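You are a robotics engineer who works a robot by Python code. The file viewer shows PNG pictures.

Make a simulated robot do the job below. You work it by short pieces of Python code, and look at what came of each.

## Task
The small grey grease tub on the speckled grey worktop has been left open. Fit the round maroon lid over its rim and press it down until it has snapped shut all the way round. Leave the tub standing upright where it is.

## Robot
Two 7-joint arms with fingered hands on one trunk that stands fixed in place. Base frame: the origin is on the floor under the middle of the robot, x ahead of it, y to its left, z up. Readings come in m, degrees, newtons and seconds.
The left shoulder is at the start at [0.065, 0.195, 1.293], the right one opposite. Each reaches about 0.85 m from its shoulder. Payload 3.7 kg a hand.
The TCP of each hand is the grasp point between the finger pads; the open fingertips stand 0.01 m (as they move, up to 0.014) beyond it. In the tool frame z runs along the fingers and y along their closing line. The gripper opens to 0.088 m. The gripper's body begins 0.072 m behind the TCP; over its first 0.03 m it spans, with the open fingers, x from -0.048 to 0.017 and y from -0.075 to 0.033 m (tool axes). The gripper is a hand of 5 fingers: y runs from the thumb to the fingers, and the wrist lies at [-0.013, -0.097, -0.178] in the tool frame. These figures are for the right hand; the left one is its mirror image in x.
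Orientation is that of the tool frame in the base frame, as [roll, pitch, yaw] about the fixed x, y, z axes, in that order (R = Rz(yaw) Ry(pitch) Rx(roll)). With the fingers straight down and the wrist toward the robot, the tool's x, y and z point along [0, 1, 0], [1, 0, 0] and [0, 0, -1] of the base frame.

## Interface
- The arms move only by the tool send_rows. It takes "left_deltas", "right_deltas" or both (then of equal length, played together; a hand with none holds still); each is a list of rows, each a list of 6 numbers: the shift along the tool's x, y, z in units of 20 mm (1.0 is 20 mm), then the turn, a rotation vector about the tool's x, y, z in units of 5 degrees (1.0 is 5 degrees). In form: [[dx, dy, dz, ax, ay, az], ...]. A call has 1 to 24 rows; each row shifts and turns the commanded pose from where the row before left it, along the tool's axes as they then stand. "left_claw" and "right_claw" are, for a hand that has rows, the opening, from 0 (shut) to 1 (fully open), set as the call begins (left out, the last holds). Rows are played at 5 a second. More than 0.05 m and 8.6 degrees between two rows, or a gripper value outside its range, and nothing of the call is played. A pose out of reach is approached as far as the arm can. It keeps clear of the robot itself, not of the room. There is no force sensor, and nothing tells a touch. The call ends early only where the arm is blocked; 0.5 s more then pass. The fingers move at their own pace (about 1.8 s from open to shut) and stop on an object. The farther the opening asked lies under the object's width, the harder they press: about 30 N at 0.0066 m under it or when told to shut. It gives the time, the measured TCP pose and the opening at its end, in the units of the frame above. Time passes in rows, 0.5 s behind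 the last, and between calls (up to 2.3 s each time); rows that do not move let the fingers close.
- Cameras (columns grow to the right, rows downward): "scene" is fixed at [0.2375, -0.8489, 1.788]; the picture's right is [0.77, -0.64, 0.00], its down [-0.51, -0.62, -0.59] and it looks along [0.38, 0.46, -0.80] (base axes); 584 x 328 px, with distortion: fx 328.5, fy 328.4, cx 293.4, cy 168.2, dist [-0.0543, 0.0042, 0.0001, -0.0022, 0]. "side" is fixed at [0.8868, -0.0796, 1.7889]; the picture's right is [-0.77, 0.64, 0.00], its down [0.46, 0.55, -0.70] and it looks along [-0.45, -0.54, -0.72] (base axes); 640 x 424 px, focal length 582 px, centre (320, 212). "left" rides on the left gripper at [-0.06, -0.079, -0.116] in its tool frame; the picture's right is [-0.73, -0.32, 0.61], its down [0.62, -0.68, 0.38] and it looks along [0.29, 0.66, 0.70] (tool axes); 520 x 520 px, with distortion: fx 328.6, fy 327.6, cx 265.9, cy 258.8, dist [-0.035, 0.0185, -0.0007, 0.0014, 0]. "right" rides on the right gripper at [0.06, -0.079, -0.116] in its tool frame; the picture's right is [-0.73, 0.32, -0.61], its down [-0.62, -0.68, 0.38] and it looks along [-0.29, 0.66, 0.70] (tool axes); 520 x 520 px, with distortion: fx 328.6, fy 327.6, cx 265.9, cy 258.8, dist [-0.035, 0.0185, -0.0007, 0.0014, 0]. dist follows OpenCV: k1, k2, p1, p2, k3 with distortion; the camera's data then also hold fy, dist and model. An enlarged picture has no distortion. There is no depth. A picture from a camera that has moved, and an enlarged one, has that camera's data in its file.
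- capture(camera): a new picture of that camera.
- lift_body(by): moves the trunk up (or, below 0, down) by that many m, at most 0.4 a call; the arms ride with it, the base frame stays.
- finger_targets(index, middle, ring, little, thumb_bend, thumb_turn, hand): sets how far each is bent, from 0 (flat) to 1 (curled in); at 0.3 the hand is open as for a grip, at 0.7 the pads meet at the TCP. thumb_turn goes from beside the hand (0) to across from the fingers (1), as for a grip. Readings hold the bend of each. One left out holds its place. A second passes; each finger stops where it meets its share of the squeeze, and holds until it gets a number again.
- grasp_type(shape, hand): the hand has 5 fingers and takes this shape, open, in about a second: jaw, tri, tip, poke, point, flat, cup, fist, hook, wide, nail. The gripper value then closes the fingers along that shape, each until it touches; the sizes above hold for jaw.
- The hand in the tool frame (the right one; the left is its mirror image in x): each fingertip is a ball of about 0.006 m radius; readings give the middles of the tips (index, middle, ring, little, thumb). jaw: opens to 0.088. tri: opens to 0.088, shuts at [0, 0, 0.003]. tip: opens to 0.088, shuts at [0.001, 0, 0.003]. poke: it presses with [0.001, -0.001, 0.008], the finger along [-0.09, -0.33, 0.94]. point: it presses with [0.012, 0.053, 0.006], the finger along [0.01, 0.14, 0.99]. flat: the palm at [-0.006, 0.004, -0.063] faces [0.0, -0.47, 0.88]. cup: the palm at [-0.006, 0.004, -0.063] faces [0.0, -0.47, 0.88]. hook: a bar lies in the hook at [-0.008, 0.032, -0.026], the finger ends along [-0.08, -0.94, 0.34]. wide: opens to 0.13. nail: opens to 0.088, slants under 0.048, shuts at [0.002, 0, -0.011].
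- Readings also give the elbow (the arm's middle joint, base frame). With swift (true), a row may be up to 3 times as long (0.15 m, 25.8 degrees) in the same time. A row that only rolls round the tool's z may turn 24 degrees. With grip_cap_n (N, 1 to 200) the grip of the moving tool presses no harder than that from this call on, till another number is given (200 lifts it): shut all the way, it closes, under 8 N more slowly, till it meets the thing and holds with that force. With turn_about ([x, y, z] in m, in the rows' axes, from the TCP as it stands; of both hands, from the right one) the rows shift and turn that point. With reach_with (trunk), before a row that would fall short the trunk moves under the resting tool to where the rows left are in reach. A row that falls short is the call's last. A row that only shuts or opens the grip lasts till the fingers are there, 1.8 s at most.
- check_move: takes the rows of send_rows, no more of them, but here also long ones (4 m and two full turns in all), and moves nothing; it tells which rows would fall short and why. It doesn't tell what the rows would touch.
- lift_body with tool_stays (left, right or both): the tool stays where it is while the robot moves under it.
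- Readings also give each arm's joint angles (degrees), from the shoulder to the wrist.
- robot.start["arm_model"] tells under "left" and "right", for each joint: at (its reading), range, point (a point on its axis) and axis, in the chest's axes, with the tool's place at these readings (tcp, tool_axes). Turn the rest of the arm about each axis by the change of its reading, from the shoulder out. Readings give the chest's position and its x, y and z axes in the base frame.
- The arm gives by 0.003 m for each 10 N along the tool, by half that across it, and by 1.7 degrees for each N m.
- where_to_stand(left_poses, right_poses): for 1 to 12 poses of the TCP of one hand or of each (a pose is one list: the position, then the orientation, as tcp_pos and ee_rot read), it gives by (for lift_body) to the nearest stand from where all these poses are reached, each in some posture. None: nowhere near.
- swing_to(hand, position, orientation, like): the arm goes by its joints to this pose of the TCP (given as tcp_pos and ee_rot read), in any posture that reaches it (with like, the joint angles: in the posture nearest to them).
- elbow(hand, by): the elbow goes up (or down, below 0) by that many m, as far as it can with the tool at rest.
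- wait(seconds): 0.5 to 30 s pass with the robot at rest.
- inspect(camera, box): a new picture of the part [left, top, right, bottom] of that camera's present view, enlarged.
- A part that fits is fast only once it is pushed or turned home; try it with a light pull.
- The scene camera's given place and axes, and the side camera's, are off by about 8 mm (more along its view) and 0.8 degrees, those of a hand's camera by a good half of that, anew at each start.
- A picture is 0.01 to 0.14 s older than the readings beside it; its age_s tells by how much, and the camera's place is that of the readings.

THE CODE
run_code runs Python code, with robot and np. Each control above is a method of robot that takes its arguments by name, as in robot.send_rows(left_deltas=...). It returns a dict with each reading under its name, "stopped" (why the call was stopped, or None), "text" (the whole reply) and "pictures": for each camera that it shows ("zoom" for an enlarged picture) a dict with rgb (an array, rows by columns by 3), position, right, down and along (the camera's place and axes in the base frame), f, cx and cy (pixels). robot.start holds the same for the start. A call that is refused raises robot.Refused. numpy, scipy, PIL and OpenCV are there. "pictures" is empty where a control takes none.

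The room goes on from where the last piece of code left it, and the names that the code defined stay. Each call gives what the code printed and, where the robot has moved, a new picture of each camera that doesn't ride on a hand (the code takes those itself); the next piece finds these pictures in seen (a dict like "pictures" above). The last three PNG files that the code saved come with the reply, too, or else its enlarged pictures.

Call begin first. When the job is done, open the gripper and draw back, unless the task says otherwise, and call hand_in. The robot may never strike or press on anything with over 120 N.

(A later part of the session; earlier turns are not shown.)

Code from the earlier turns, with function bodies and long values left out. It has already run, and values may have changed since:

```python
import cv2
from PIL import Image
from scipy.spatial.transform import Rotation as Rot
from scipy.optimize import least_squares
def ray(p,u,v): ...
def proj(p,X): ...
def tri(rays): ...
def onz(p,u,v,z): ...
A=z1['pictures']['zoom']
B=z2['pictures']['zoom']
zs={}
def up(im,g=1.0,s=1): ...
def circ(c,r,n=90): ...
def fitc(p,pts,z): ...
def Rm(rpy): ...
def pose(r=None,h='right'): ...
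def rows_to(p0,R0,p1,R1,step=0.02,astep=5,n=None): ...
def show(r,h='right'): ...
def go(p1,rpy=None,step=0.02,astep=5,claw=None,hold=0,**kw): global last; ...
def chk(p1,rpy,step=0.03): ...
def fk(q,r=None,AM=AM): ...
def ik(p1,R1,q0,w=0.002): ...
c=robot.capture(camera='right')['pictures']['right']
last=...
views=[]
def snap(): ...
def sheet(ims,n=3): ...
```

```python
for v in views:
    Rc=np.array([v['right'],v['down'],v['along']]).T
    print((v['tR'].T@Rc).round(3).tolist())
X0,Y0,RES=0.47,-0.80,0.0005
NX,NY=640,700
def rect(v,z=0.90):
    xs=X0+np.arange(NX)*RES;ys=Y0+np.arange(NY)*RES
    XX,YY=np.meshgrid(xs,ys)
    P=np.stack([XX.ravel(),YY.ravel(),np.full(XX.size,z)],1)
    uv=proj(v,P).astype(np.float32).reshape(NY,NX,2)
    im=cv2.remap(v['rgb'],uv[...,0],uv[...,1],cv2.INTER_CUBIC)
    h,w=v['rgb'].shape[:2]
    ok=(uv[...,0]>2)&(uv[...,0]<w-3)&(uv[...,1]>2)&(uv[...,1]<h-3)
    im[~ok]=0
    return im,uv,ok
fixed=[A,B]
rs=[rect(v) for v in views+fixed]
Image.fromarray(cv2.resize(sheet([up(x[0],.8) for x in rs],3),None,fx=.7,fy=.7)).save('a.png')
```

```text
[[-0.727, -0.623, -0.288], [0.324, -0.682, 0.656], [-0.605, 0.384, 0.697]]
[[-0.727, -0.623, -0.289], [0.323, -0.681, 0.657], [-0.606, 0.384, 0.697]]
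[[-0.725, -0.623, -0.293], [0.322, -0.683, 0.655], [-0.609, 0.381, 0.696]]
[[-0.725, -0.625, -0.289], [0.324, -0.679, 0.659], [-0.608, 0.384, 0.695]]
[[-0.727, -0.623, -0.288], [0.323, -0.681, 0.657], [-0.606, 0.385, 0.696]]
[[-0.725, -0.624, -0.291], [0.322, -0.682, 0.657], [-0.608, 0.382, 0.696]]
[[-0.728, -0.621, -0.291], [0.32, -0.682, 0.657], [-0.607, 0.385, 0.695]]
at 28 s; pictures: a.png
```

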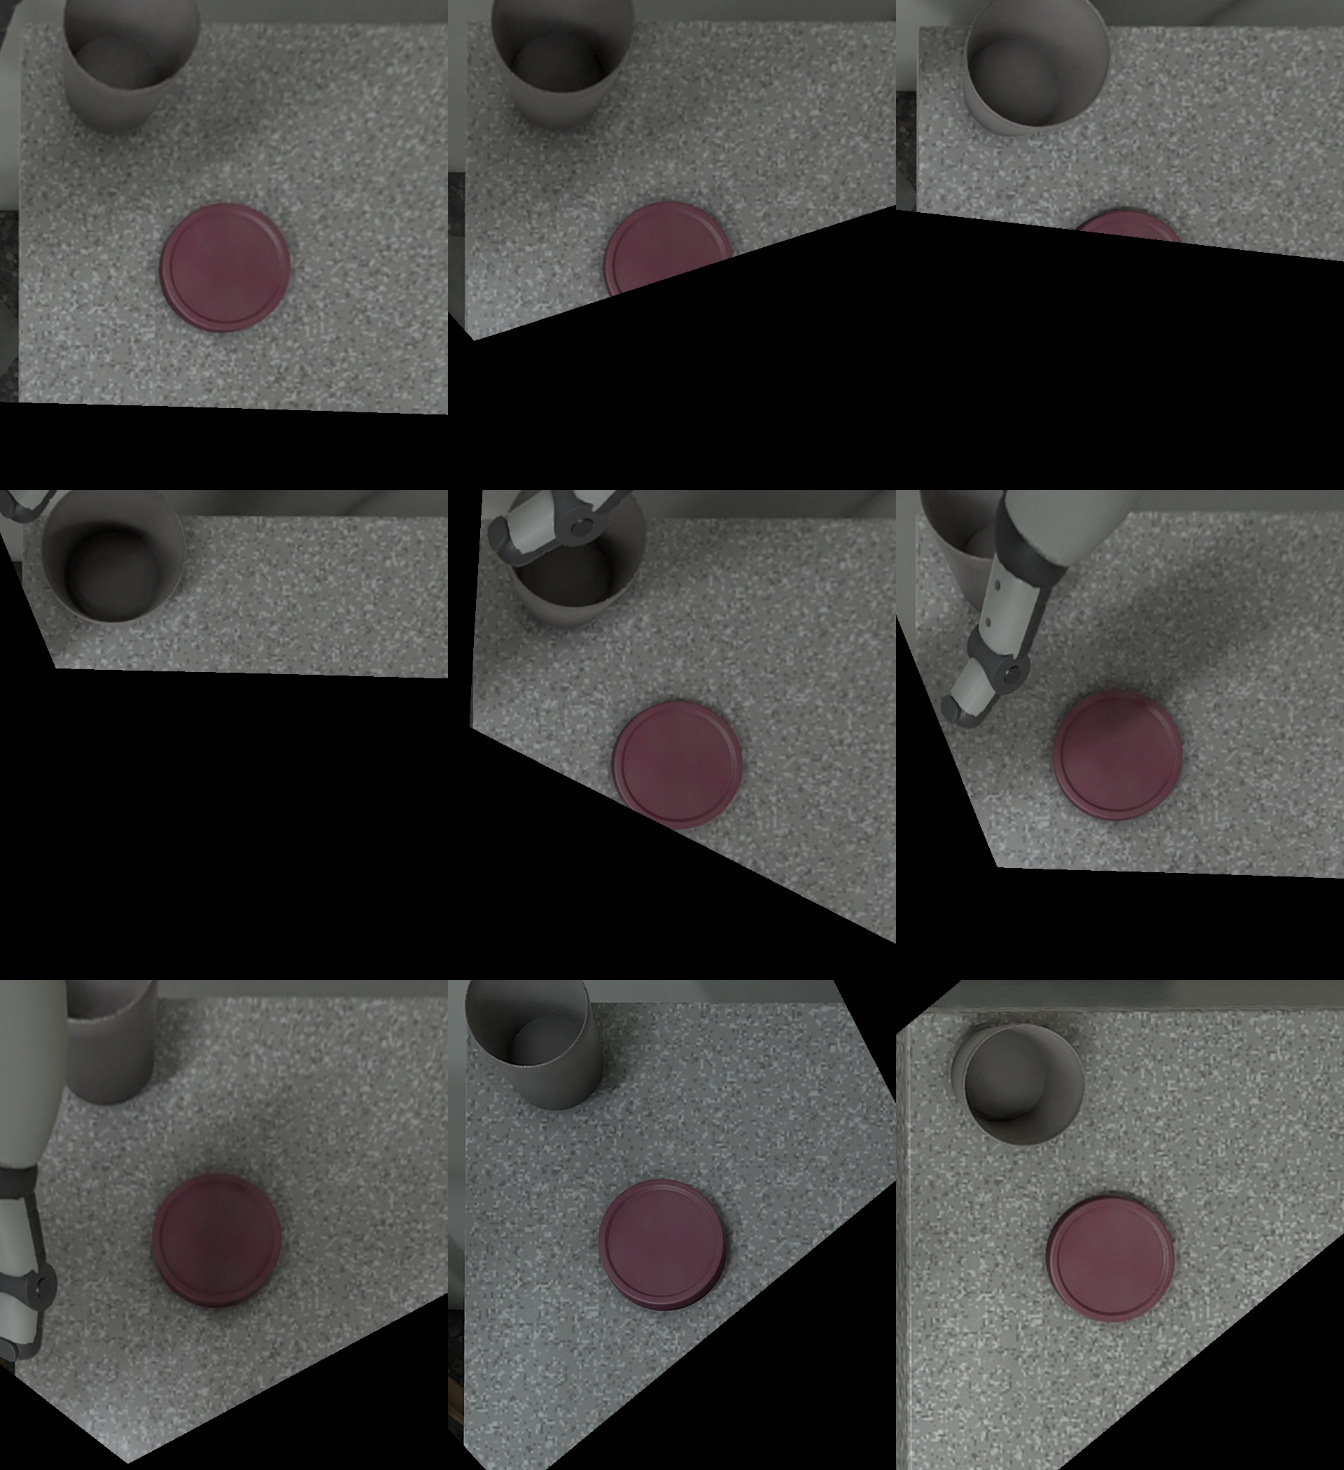

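```python
def hp(im):
    g=cv2.cvtColor(im,cv2.COLOR_RGB2GRAY).astype(np.float32)
    return cv2.GaussianBlur(g,(0,0),1.2)-cv2.GaussianBlur(g,(0,0),6)
def match(ra,rb,W=22,Sr=36,st=36,th=0.6):
    ga,gb=hp(ra[0]),hp(rb[0]);out=[]
    for y in range(W+Sr,NY-W-Sr,st):
        for x in range(W+Sr,NX-W-Sr,st):
            X,Y=X0+x*RES,Y0+y*RES
            if np.hypot(X-0.622,Y+0.607)<0.068 or np.hypot(X-0.547,Y+0.745)<0.075 or Y<-0.768 or X<0.5: continue
            if not ra[2][y-W:y+W+1,x-W:x+W+1].all():continue
            t=ga[y-W:y+W+1,x-W:x+W+1];s=gb[y-W-Sr:y+W+Sr+1,x-W-Sr:x+W+Sr+1]
            m=cv2.matchTemplate(s,t,cv2.TM_CCOEFF_NORMED);_,mx,_,(i,j)=cv2.minMaxLoc(m)
            if mx<th or i in(0,2*Sr) or j in (0,2*Sr):continue
            di=0.5*(m[j,i-1]-m[j,i+1])/(m[j,i-1]-2*mx+m[j,i+1]);dj=0.5*(m[j-1,i]-m[j+1,i])/(m[j-1,i]-2*mx+m[j+1,i])
            xb,yb=x+i-Sr+di,y+j-Sr+dj
            if not rb[2][int(yb)-W:int(yb)+W+1,int(xb)-W:int(xb)+W+1].all():continue
            out.append((X,Y,X0+xb*RES,Y0+yb*RES))
    return np.array(out)
allv=views+fixed
def camR(v):
    M=np.array([v['right'],v['down'],v['along']]).T
    U,_,Vt=np.linalg.svd(M);return U@Vt
def getM(allv,rs,z=0.9):
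    M=[]
    for a in range(len(allv)):
        for b in range(a+1,len(allv)):
            m=match(rs[a],rs[b])
            if len(m)<4:continue
            da=(np.c_[m[:,:2],np.full(len(m),z)]-allv[a]['position'])@camR(allv[a])
            db=(np.c_[m[:,2:],np.full(len(m),z)]-allv[b]['position'])@camR(allv[b])
            M.append((a,b,da,db))
    return M
M=getM(allv,rs);print([(a,b,len(d)) for a,b,d,_ in M])
nv=len(views)
def cams(x):
    out=[]
    for i,v in enumerate(allv):
        R=camR(v);p=np.array(v['position']);e=x[7+6*i:13+6*i]
        if i<nv:
            p=p+R@x[:3];R=R@Rot.from_rotvec(x[3:6]).as_matrix()
        out.append((p+e[:3],Rot.from_rotvec(e[3:]).as_matrix()@R))
    return out
def res(x):
    C=cams(x);z=x[6];o=[]
    for a,b,da,db in M:
        Ps=[]
        for (p,R),d in ((C[a],da),(C[b],db)):
            w=d@R.T;Ps.append(p[:2]+w[:,:2]*((z-p[2])/w[:,2])[:,None])
        e=(Ps[0]-Ps[1]).ravel()/0.0003
        o.append(np.sign(e)*np.sqrt(2*np.log1p(e*e/2)))
    o+=[x[:3]/0.004,x[3:6]/np.radians(0.4)]
    for i in range(len(allv)):
        e=x[7+6*i:13+6*i]
        o+=[e[:3]/(0.0007 if i<nv else 0.008),e[3:]/np.radians(0.15 if i<nv else 0.7)]
    return np.concatenate(o)
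x0=np.zeros(7+6*len(allv));x0[6]=0.9
s=least_squares(res,x0,x_scale=0.001)
xs=s.x;print('he',xs[:3].round(4),np.degrees(xs[3:6]).round(2),'z',xs[6],'rms',np.sqrt(np.mean(s.fun**2)))
print('sd',np.sqrt(np.diag(np.linalg.inv(s.jac.T@s.jac)))[:7].round(4))
for i in range(len(allv)): print(i,xs[7+6*i:10+6*i].round(4),np.degrees(xs[10+6*i:13+6*i]).round(2))
```

```text
[(0, 1, 68), (0, 2, 58), (0, 3, 37), (0, 4, 88), (0, 5, 90), (0, 6, 104), (0, 7, 88), (0, 8, 99), (1, 2, 56), (1, 3, 35), (1, 4, 61), (1, 5, 59), (1, 6, 66), (1, 7, 67), (1, 8, 67), (2, 3, 43), (2, 4, 58), (2, 5, 55), (2, 6, 58), (2, 7, 58), (2, 8, 58), (3, 4, 40), (3, 5, 40), (3, 6, 40), (3, 7, 40), (3, 8, 40), (4, 5, 79), (4, 6, 83), (4, 7, 69), (4, 8, 76), (5, 6, 83), (5, 7, 67), (5, 8, 77), (6, 7, 93), (6, 8, 110), (7, 8, 97)]
he [-0.0018  0.0035 -0.0054] [-0.2  -0.24  0.02] z 0.9033476849523384 rms 0.14158657259054538
sd [0.0022 0.0016 0.0024 0.0021 0.0016 0.0023 0.0036]
0 [ 0.0011 -0.0008 -0.0006] [-0.04  0.02 -0.01]
1 [0.0004 0.0003 0.0002] [ 0.06 -0.   -0.02]
2 [-0.0007 -0.0009 -0.0004] [ 0.05 -0.04  0.02]
3 [-0.0007  0.0001  0.0014] [ 0.02 -0.07 -0.05]
4 [-0.0004  0.0003 -0.    ] [-0.1   0.09 -0.01]
5 [ 0.0007  0.0008 -0.0002] [-0.   -0.03 -0.02]
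6 [-0.0004  0.0003 -0.0004] [0.01 0.   0.09]
7 [-0.002  -0.0005 -0.0055] [ 0.12  0.14 -0.16]
8 [ 0.0046 -0.007  -0.0014] [ 0.38 -0.01  0.58]
at 28 s; pictures: none, as the robot has not moved
```

```python
C=cams(xs)
def withpose(v,p,R):
    w=dict(v);w['position']=p;w['right'],w['down'],w['along']=R.T;return w
cv=[withpose(v,*c) for v,c in zip(allv,C)]
def fix(v,name):
    if name=='side': return withpose(v,*C[nv])
    if name=='scene': return withpose(v,*C[nv+1])
    R=camR(v);return withpose(v,np.array(v['position'])+R@xs[:3],R@Rot.from_rotvec(xs[3:6]).as_matrix())
st,ct,sl,cl=fix(zs['st'],'side'),fix(zs['ct'],'scene'),fix(zs['sl'],'side'),fix(zs['cl'],'scene')
from scipy.ndimage import map_coordinates,gaussian_filter1d
def ridge(v,c,r,n=72,w=0.003,mode='ridge',chan=None):
    g=v['rgb'].astype(float).mean(2) if chan is None else chan(v['rgb'].astype(float))
    out=[]
    for t in np.linspace(0,2*np.pi,n,endpoint=False):
        rr=r+np.linspace(-w,w,61)
        prof=0
        for dt in (-.015,0,.015):
            P=np.stack([c[0]+rr*np.cos(t+dt),c[1]+rr*np.sin(t+dt),np.full(61,c[2])],1)
            uv=proj(v,P);prof=prof+map_coordinates(g,[uv[:,1],uv[:,0]],order=1)/3
        P=np.stack([c[0]+rr*np.cos(t),c[1]+rr*np.sin(t),np.full(61,c[2])],1);uv=proj(v,P)
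        sc=-gaussian_filter1d(prof,3,order=2) if mode=='ridge' else -gaussian_filter1d(prof,2,order=1)
        k=np.argmax(sc[3:-3])+3;out.append((*uv[k],sc[k]))
    return np.array(out)
def fit3(obs,x0):
    rays=[[ray(v,u,w) for u,w in pts[:,:2]] for v,pts in obs]
    O=np.array([o for rr in rays for o,d in rr]);D=np.array([d for rr in rays for o,d in rr])
    def f(x):
        P=O+D*((x[2]-O[:,2])/D[:,2])[:,None]
        return np.linalg.norm(P[:,:2]-x[:2],axis=1)-x[3]
    s=least_squares(f,x0,loss='cauchy',f_scale=0.0003,x_scale=0.001);return s.x,np.median(np.abs(s.fun))
print(tri([ray(st,311,175),ray(ct,280,145)]))
xt=np.array([0.545,-0.739,0.953,0.041])
for w in (0.005,0.003,0.002):
    obs=[(v,ridge(v,xt[:3],xt[3],w=w)) for v in (st,ct,cv[1],cv[2],cv[3])]
    xt,e=fit3(obs,xt);print(xt.round(4),e)
def draw(v,circs,s=1,g=.7,box=None):
    im=up(v['rgb'],g,s).copy()
    for c,r,col in circs:
        for u,w in proj(v,circ(c,r,72)):
            cv2.circle(im,(int(round((u+.5)*s-.5)),int(round((w+.5)*s-.5))),1,col,-1)
    return im
def cropc(v,circs,c,half,size=500,g=.7):
    u,w=proj(v,c)[0];d=np.linalg.norm(np.array(c)-v['position']);hp_=half*v['f']/d;s=size/2/hp_
    Mx=np.array([[s,0,size/2-s*u],[0,s,size/2-s*w]])
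    im=cv2.warpAffine(up(v['rgb'],g),Mx,(size,size),flags=cv2.INTER_CUBIC)
    for cc,r,col in circs:
        for a,b in proj(v,circ(cc,r,48)):
            cv2.circle(im,(int(round(s*(a-u)+size/2)),int(round(s*(b-w)+size/2))),1,col,-1)
    return im
ZT=xs[6]
cs=[(xt[:3],xt[3],(255,0,0)),([xt[0],xt[1],ZT],0.035,(0,255,0))]
Image.fromarray(sheet([cropc(v,cs,xt[:3]-[0,0,.02],0.065) for v in (st,ct,cv[0],cv[1],cv[2],cv[3])])).save('a.png')
red=lambda a:(a[...,0]-a[...,1])/(a.sum(2)+10)
xl=np.array([0.622,-0.608,0.91,0.044])
for w in (0.005,0.003):
    obs=[(v,ridge(v,xl[:3],xl[3],w=w,mode='edge',chan=red)) for v in (sl,cl,cv[0],cv[4],cv[5],cv[6])]
    xl,e=fit3(obs,xl);print(xl.round(4),e)
cs=[([xl[0],xl[1],ZT+0.008],0.0435,(255,255,0)),([xl[0],xl[1],ZT],0.0435,(0,255,0))]
Image.fromarray(sheet([cropc(v,cs,xl[:3],0.055) for v in (sl,cl,cv[0],cv[4],cv[5],cv[6])])).save('b.png')
```

```text
(array([ 0.54430226, -0.73213535,  0.95273859]), [np.float64(0.00017909867788355385), np.float64(0.00017909867788401074)])
[ 0.5446 -0.7325  0.9552  0.041 ] 0.0007685350876997614
[ 0.5445 -0.731   0.9556  0.0407] 0.00023252965836283515
[ 0.5444 -0.7311  0.9555  0.0407] 0.0002250802139237805
[ 0.622  -0.6046  0.9102  0.0426] 0.0007006902243778777
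[ 0.6226 -0.6034  0.9113  0.0417] 0.0007014618685487854
at 28 s; pictures: a.png, b.png
```

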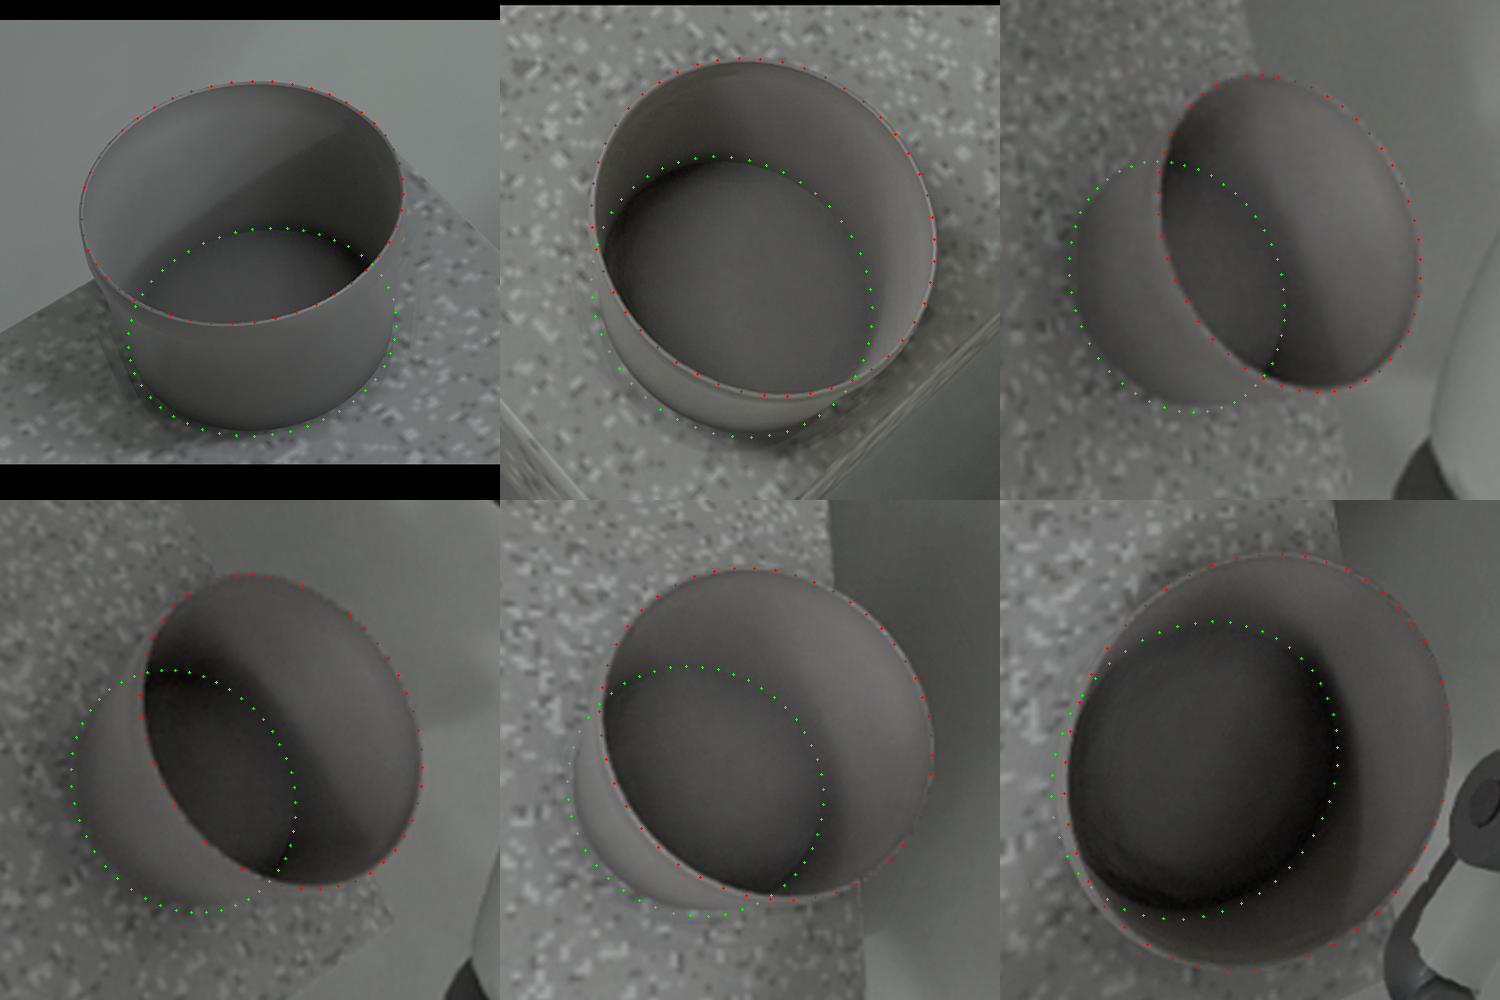

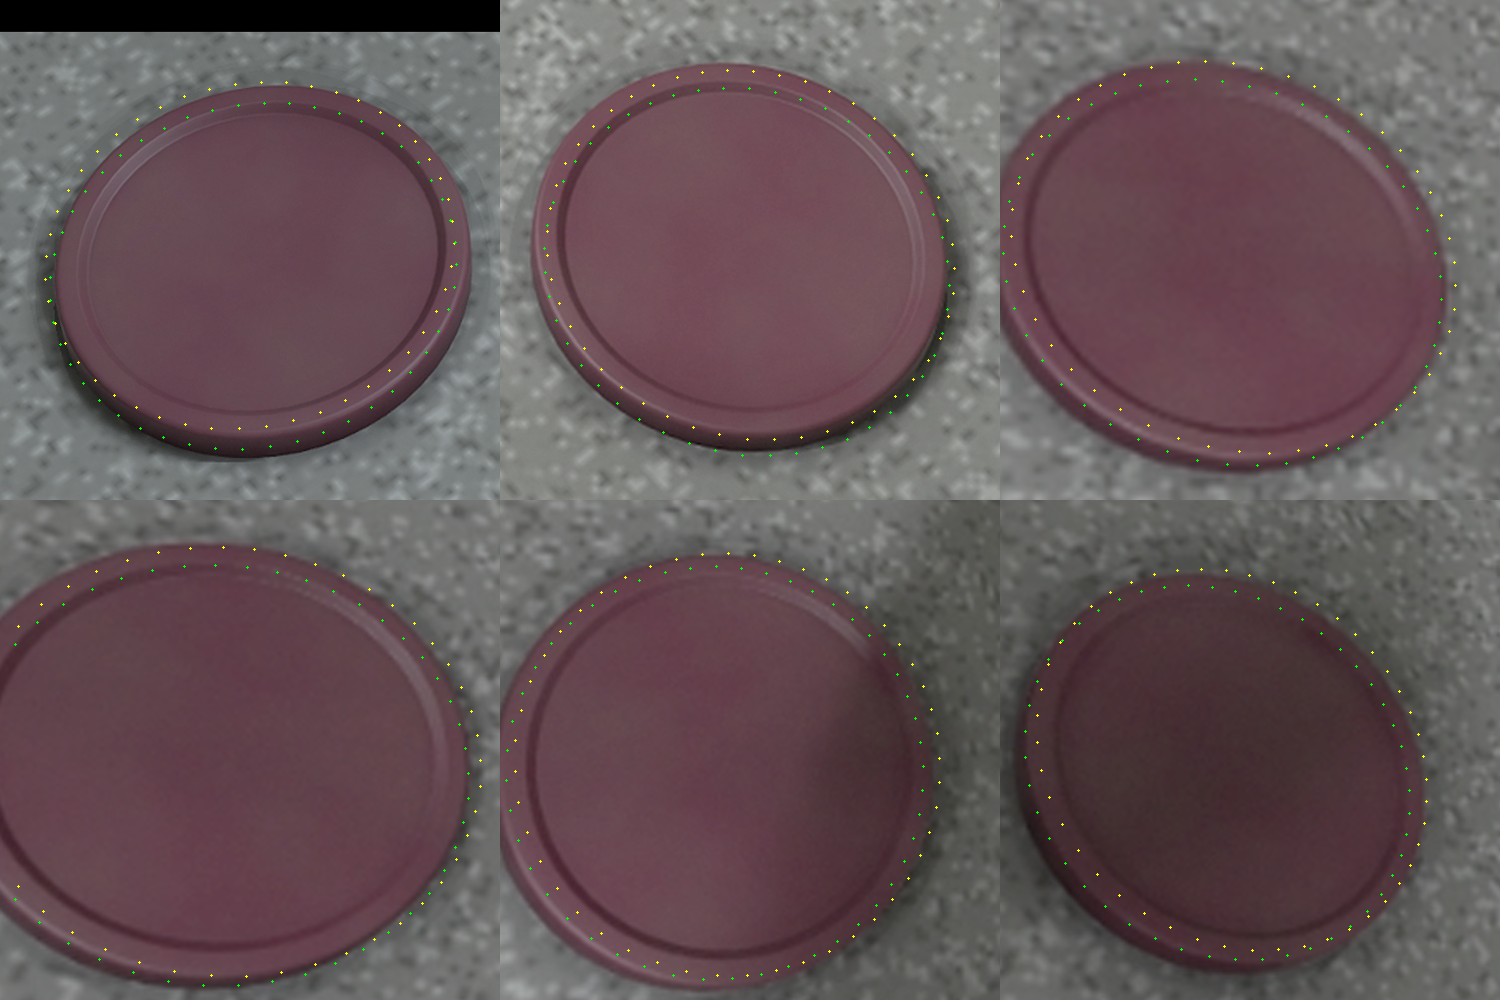

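```python
def lidpts(v,th=0.045,blur=0.8,step=3):
    a=v['rgb'].astype(np.float32);a=cv2.GaussianBlur(a,(0,0),blur)
    m=(a[...,0]-a[...,1])/(a.sum(2)+10)
    m[a[...,2]<a[...,1]-3]=0
    b=(m>th).astype(np.uint8)
    cs,_=cv2.findContours(b,cv2.RETR_EXTERNAL,cv2.CHAIN_APPROX_NONE)
    c=max(cs,key=cv2.contourArea)[:,0].astype(float)
    h,w=b.shape;k=(c[:,0]>2)&(c[:,0]<w-3)&(c[:,1]>2)&(c[:,1]<h-3)
    return c[k][::step]
from scipy.spatial import ConvexHull
def lidmodel(c,r,h,tilt=(0,0),n=120):
    P=np.vstack([circ([0,0,0],r,n),circ([0,0,h-0.001],r,n),circ([0,0,h],r-0.001,n)])
    return P@Rot.from_rotvec([tilt[0],tilt[1],0]).as_matrix().T+np.array(c)
def sd(v,P,pts):
    eq=ConvexHull(proj(v,P)).equations
    return (pts@eq[:,:2].T+eq[:,2]).max(1)*np.linalg.norm(P.mean(0)-v['position'])/v['f']
obs=[(v,lidpts(v)) for v in (sl,cl,cv[0],cv[4],cv[5],cv[6])]
f=lambda x:np.concatenate([sd(v,lidmodel([x[0],x[1],ZT],x[2],x[3]),p) for v,p in obs])
s=least_squares(f,[0.622,-0.602,0.044,0.008],loss='cauchy',f_scale=0.0003,x_scale=0.001);xl=s.x;print(xl,np.median(abs(s.fun)))
cs=[([xl[0],xl[1],ZT+xl[3]],xl[2]-.001,(255,255,0)),([xl[0],xl[1],ZT],xl[2],(0,255,0))]
Image.fromarray(sheet([cropc(v,cs,[xl[0],xl[1],ZT],0.065) for v in (sl,cl,cv[0],cv[4],cv[5],cv[6])])).save('b.png')
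```

```text
[ 0.62160952 -0.60071388  0.04399105  0.00914726] 0.00021146382435914597
at 28 s; pictures: b.png
```

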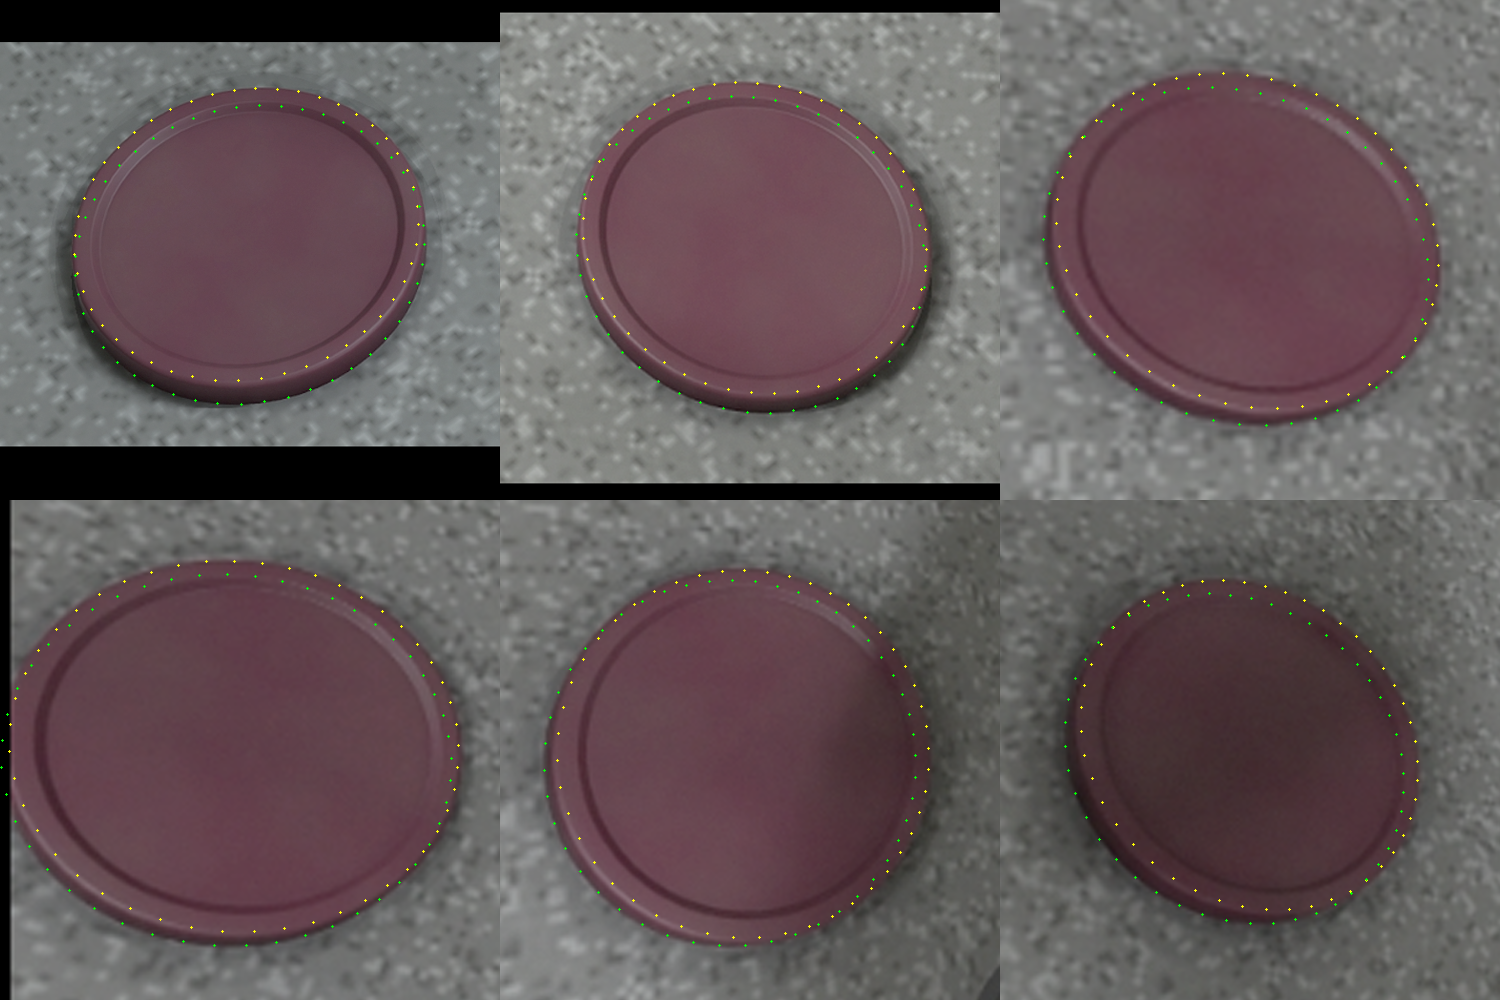

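```python
R50=Rm([180,0,50])
LID=np.array([xl[0],xl[1],ZT])
G=LID+R50@np.array([0.004,0,0])
go([G[0],G[1],1.0],[180,0,50],claw=0.78)
go([G[0],G[1],0.94],[180,0,50],step=0.012,hold=2)
print(last['right_fingertips'])
def zoom(name,c,half=0.08):
    base={'side':robot.start['pictures']['side'],'scene':robot.start['pictures']['scene']}[name]
    b=fix(base,name);u,w=proj(b,c)[0];hp_=half*b['f']/((np.array(c)-b['position'])@b['along'])
    H,W=base['rgb'].shape[:2];hy=hp_*H/W
    box=[int(max(0,u-hp_)),int(max(0,w-hy)),int(min(W,u+hp_)),int(min(H,w+hy))]
    return fix(robot.inspect(camera=name,box=box)['pictures']['zoom'],name)
def hand():
    return fix(robot.capture(camera='right')['pictures']['right'],'right')
def tips(r=None):
    r=r or last;p,R=pose(r);return np.array(r['right_fingertips'])@R.T+p
def marktips(v,s=2,g=.65,circs=()):
    im=draw(v,circs,s,g)
    for P in tips():
        u,w=proj(v,P)[0];rr=0.006*v['f']/((P-v['position'])@v['along'])
        cv2.circle(im,(int((u+.5)*s),int((w+.5)*s)),int(rr*s),(0,255,255),1)
    return im
a=zoom('side',LID+[0,0,.03]);b=zoom('scene',LID+[0,0,.03],0.1);h=hand()
Image.fromarray(marktips(a)).save('a.png');Image.fromarray(marktips(b)).save('b.png');Image.fromarray(marktips(h,circs=cs)).save('c.png')
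```

```text
t 29.7 stop None pos [0.6254, -0.5972, 1.0004] rot [-180.0, 0.2, 49.5] w 0.1019 q [42.8, 93.3, 4.8, 92.2, 68.6, -75.5, 43.2] el [0.243, -0.5277, 1.1087] chest [0.2, -0.0009, 1.0947]
t 31.4 stop None pos [0.6238, -0.5966, 0.9389] rot [179.9, -0.2, 50.3] w 0.1008 q [37.0, 77.7, 15.8, 94.7, 54.9, -80.1, 39.2] el [0.2489, -0.5231, 1.0229] chest [0.1989, -0.0004, 1.0947]
[[0.0054, 0.0563, -0.0024], [-0.0094, 0.0571, 0.0], [-0.0229, 0.0572, -0.0034], [-0.036, 0.0544, -0.021], [0.0002, -0.0572, -0.0019]]
at 31 s; pictures: scene, side, a.png, b.png, c.png
```

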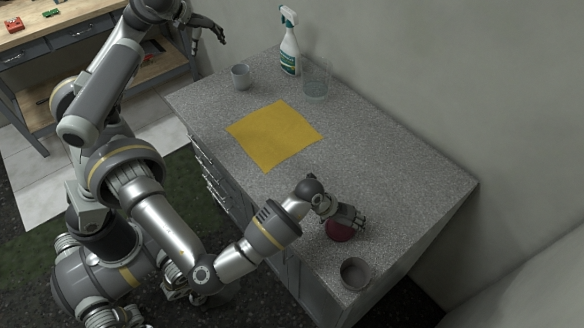

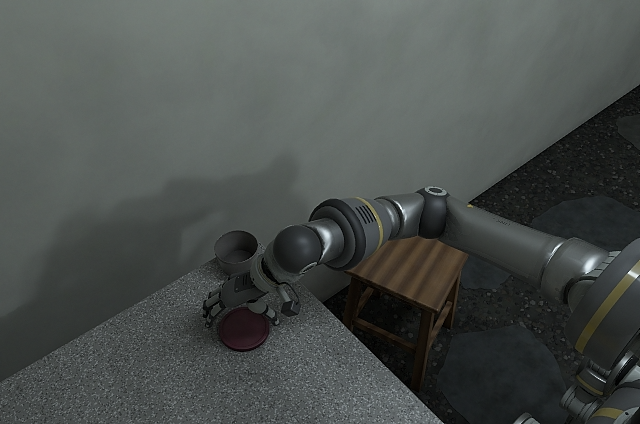

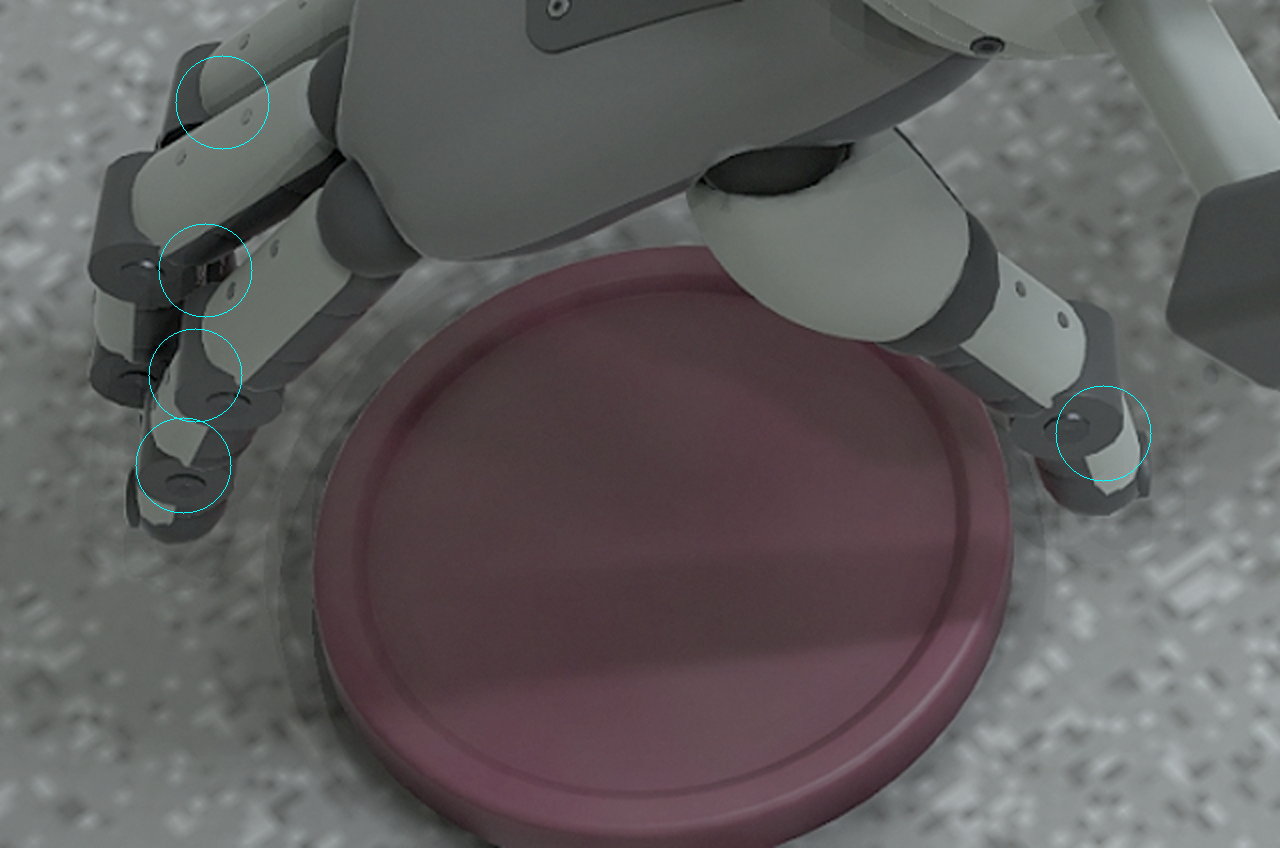

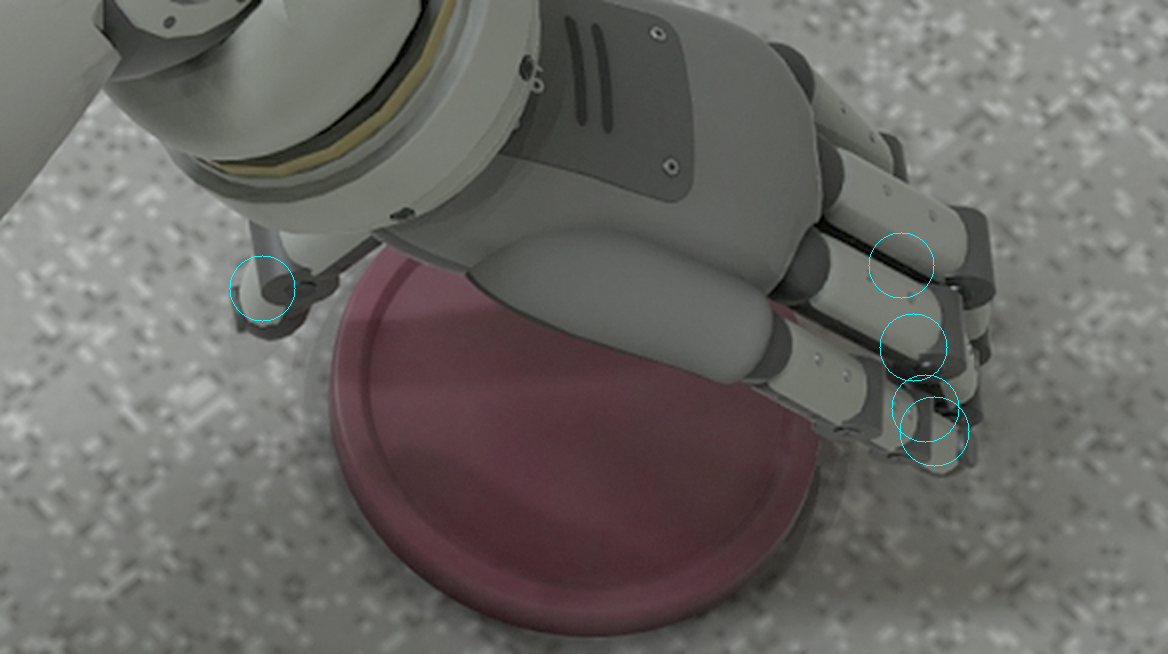

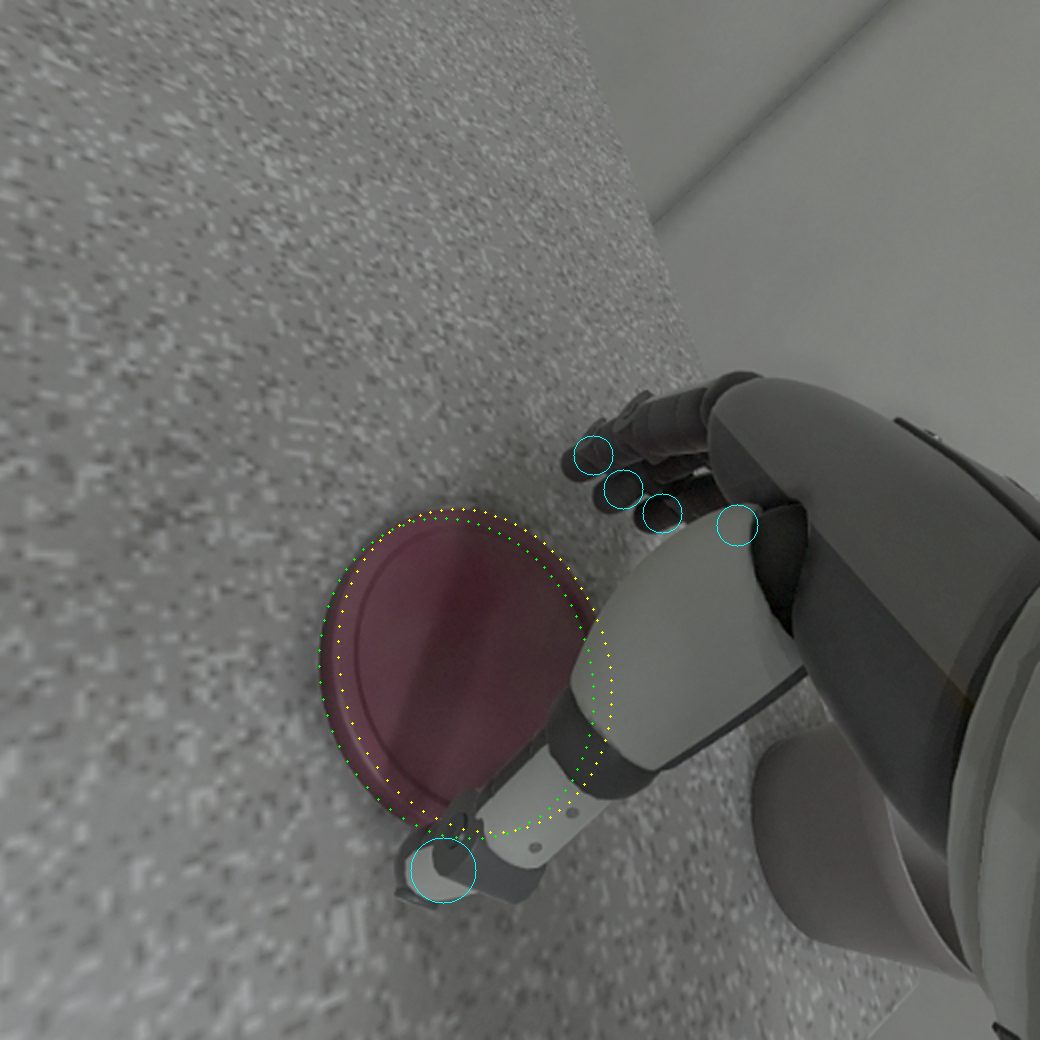

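```python
T=tips()
for i,pa,pb,ph in [(0,(178,497),(940,443),(580,462)),(4,(1092,468),(272,307),(428,875))]:
    X,e=tri([ray(a,pa[0]/2-.5,pa[1]/2-.5),ray(b,pb[0]/2-.5,pb[1]/2-.5),ray(h,ph[0]/2-.5,ph[1]/2-.5)])
    print(X.round(4),(X-T[i]).round(4),np.round(e,4))
```

```text
[ 0.6708 -0.6456  0.9159] [ 0.0002 -0.0172 -0.0255] [0.0053 0.0082 0.011 ]
[ 0.5806 -0.5609  0.9336] [ 0.0007 -0.001  -0.0071] [0.0008 0.001  0.0017]
at 31 s; pictures: none, as the robot has not moved
```

```python
def rr(v,p):return ray(v,p[0]/2-.5,p[1]/2-.5)
for i,rays in [(0,[rr(a,(178,497)),rr(h,(580,462))]),(2,[rr(b,(940,443)),rr(h,(654,516))]),(4,[rr(a,(1092,468)),rr(b,(272,307))])]:
    X,e=tri(rays);print(i,X.round(4),(X-T[i]).round(4),np.round(e,4))
```

```text
0 [ 0.6719 -0.6292  0.9349] [ 0.0013 -0.0008 -0.0065] [0.0001 0.0001]
2 [ 0.6547 -0.6552  0.9352] [ 0.0015 -0.0044 -0.0071] [0.0008 0.0008]
4 [ 0.5815 -0.561   0.9334] [ 0.0016 -0.0011 -0.0073] [0.0002 0.0002]
at 31 s; pictures: none, as the robot has not moved
```

```python
OFF=np.array([0.0014,-0.001,-0.007])  # camera world minus robot frame
G=LID-OFF+R50@np.array([0.004,0,0]);print(G)
go([G[0],G[1],0.922],[180,0,50],step=0.006,hold=2)
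def rel(dx=0,dy=0,dz=0,n=1,hold=2,**kw):
    global last
    p,R=pose();d=R.T@np.array([dx,dy,dz])/0.02/n
    last=robot.send_rows(right_deltas=[[float(d[0]),float(d[1]),float(d[2]),0,0,0]]*n+[[0]*6]*hold,**kw)
    print(last['time'],last['stopped'],last['right_tcp_pos'],last['right_ee_rot'],last['right_grip_width'],last['right_bend'],[t[2] for t in last['right_fingertips']])
for k in range(4):
    rel(dz=-0.002)
a=zoom('side',LID+[0,0,.01]);b=zoom('scene',LID+[0,0,.01],0.1);h=hand()
_tips=tips
def tips(r=None): return _tips(r)+OFF
Image.fromarray(marktips(a)).save('a.png');Image.fromarray(marktips(b)).save('b.png');Image.fromarray(marktips(h,circs=cs)).save('c.png')
```

```text
[ 0.62278067 -0.5966497   0.91034768]
t 32.5 stop None pos [0.6235, -0.5962, 0.9215] rot [179.9, -0.2, 50.3] w 0.1008 q [35.3, 75.8, 16.4, 94.9, 53.2, -79.1, 39.2] el [0.2473, -0.5206, 1.012] chest [0.199, -0.0003, 1.0946]
33.2 None [0.6233, -0.5965, 0.9201] [179.9, -0.2, 50.3] 0.1008 [0.26, 0.26, 0.25, 0.2, 0.05, 0.98] [-0.0024, 0.0, -0.0034, -0.021, -0.0019]
33.9 None [0.6243, -0.5972, 0.9182] [179.9, -0.2, 50.3] 0.1008 [0.26, 0.26, 0.25, 0.2, 0.05, 0.98] [-0.0024, 0.0, -0.0034, -0.021, -0.0019]
34.6 None [0.6241, -0.5976, 0.9175] [179.9, -0.2, 50.3] 0.1008 [0.26, 0.26, 0.25, 0.2, 0.05, 0.98] [-0.0024, 0.0, -0.0034, -0.021, -0.0019]
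35.3 None [0.622, -0.5968, 0.9165] [179.8, -0.2, 50.3] 0.1008 [0.26, 0.26, 0.25, 0.2, 0.05, 0.98] [-0.0024, 0.0, -0.0034, -0.021, -0.0019]
at 35 s; pictures: scene, side, a.png, b.png, c.png
```

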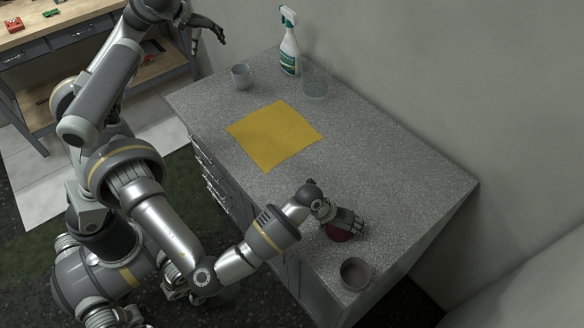

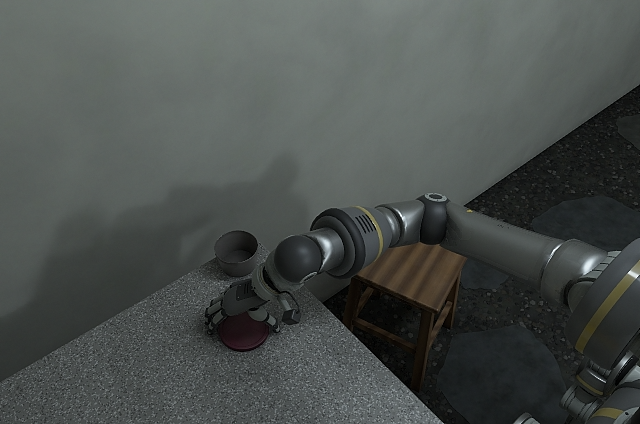

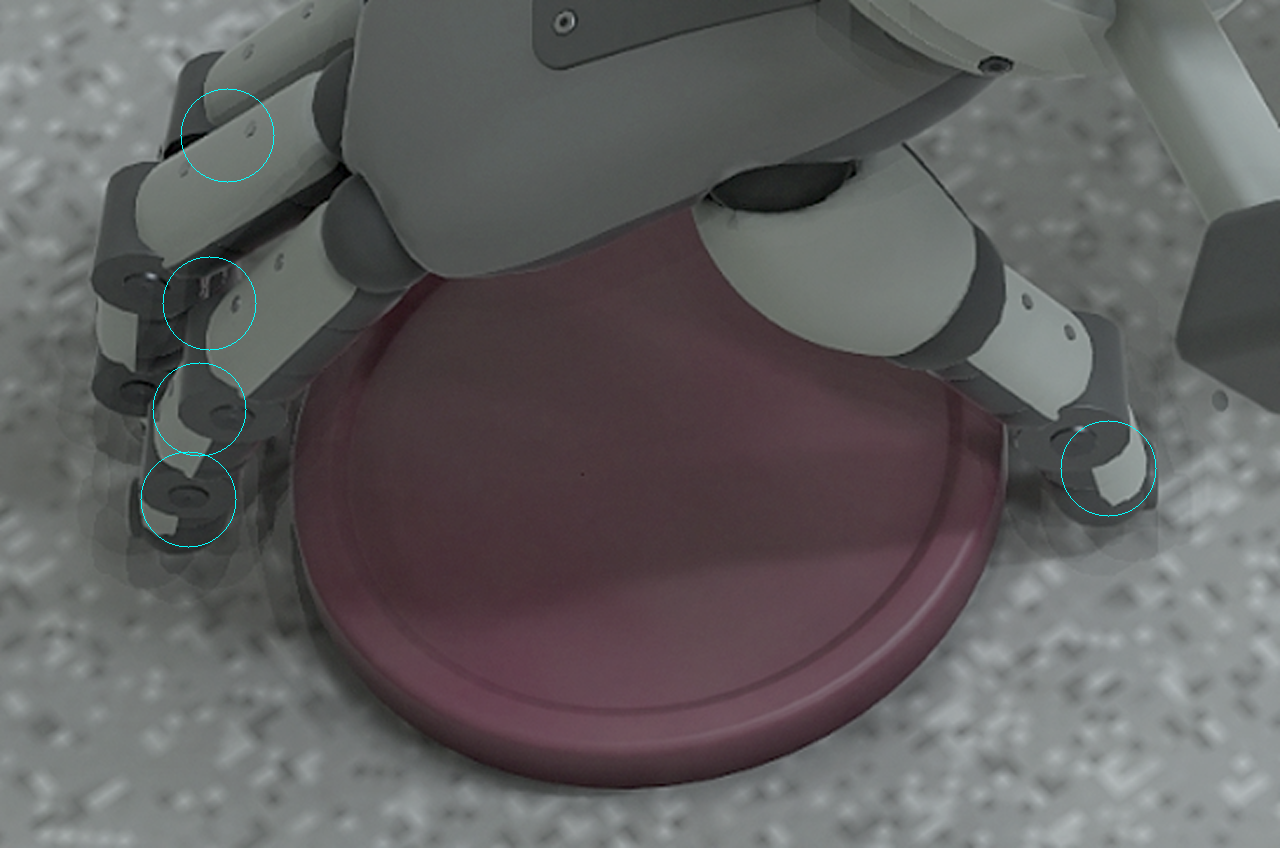

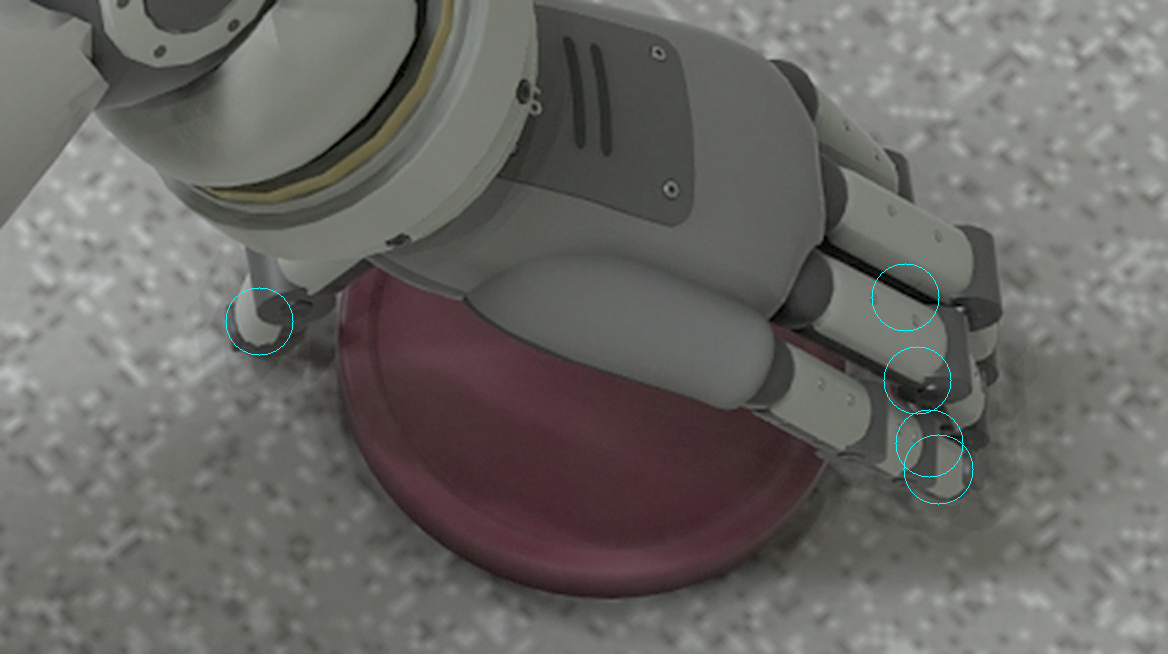

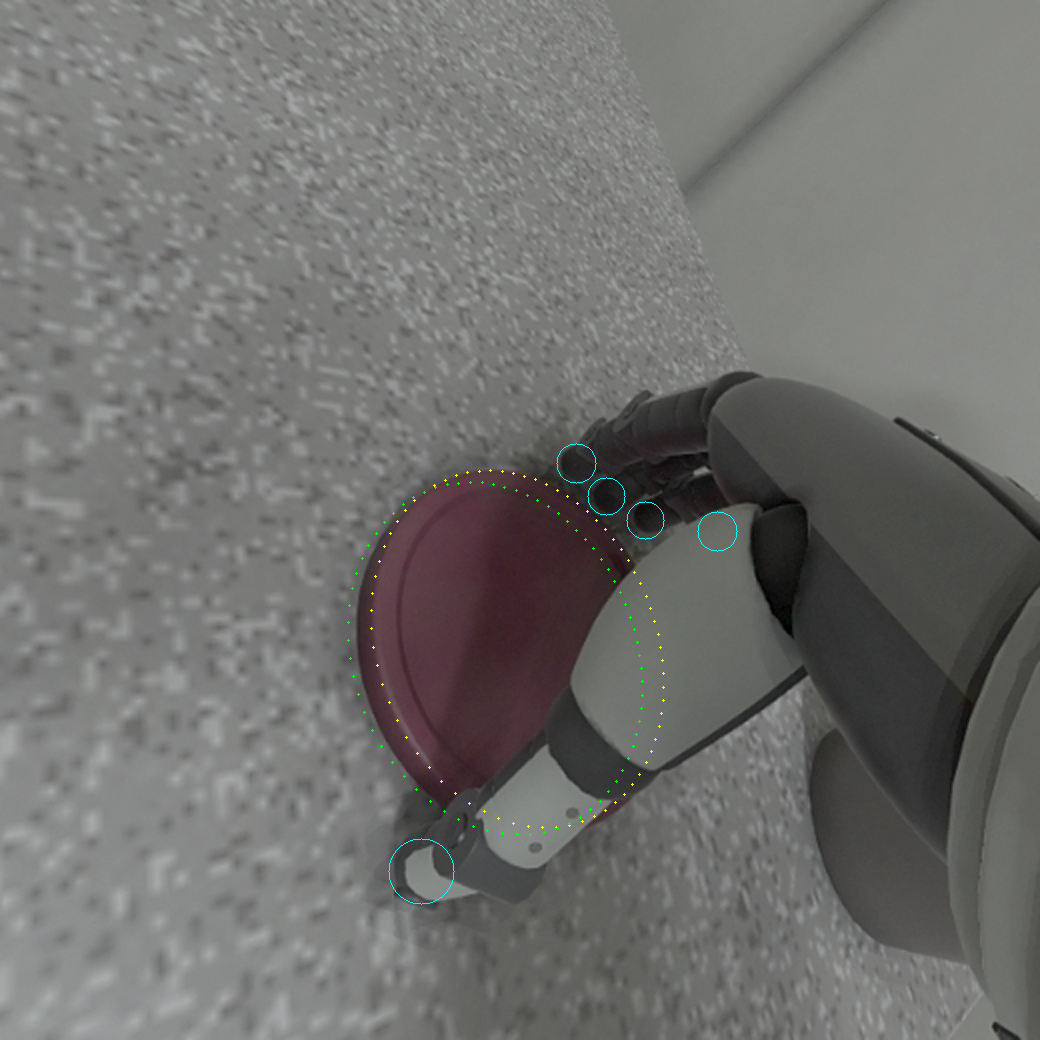

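```python
rel(dz=0.0025)
rel(hold=6,right_claw=0.55,grip_cap_n=12)
print(last['right_fingertips'])
a=zoom('side',LID+[0,0,.01]);b=zoom('scene',LID+[0,0,.01],0.1);h=hand()
Image.fromarray(marktips(a)).save('a.png');Image.fromarray(marktips(b)).save('b.png');Image.fromarray(marktips(h,circs=cs)).save('c.png')
```

```text
36.0 None [0.6235, -0.6002, 0.9178] [179.9, -0.2, 50.3] 0.1008 [0.26, 0.26, 0.25, 0.2, 0.05, 0.98] [-0.0024, 0.0, -0.0034, -0.021, -0.0019]
38.2 None [0.6233, -0.6005, 0.9194] [179.8, -0.3, 50.0] 0.0831 [0.32, 0.31, 0.35, 0.39, 0.34, 0.97] [0.0027, 0.0032, 0.0013, -0.0138, 0.0022]
[[0.0044, 0.0477, 0.0027], [-0.0096, 0.0491, 0.0032], [-0.0233, 0.0452, 0.0013], [-0.0356, 0.0417, -0.0138], [-0.0003, -0.0486, 0.0022]]
at 38 s; pictures: scene, side, a.png, b.png, c.png
```

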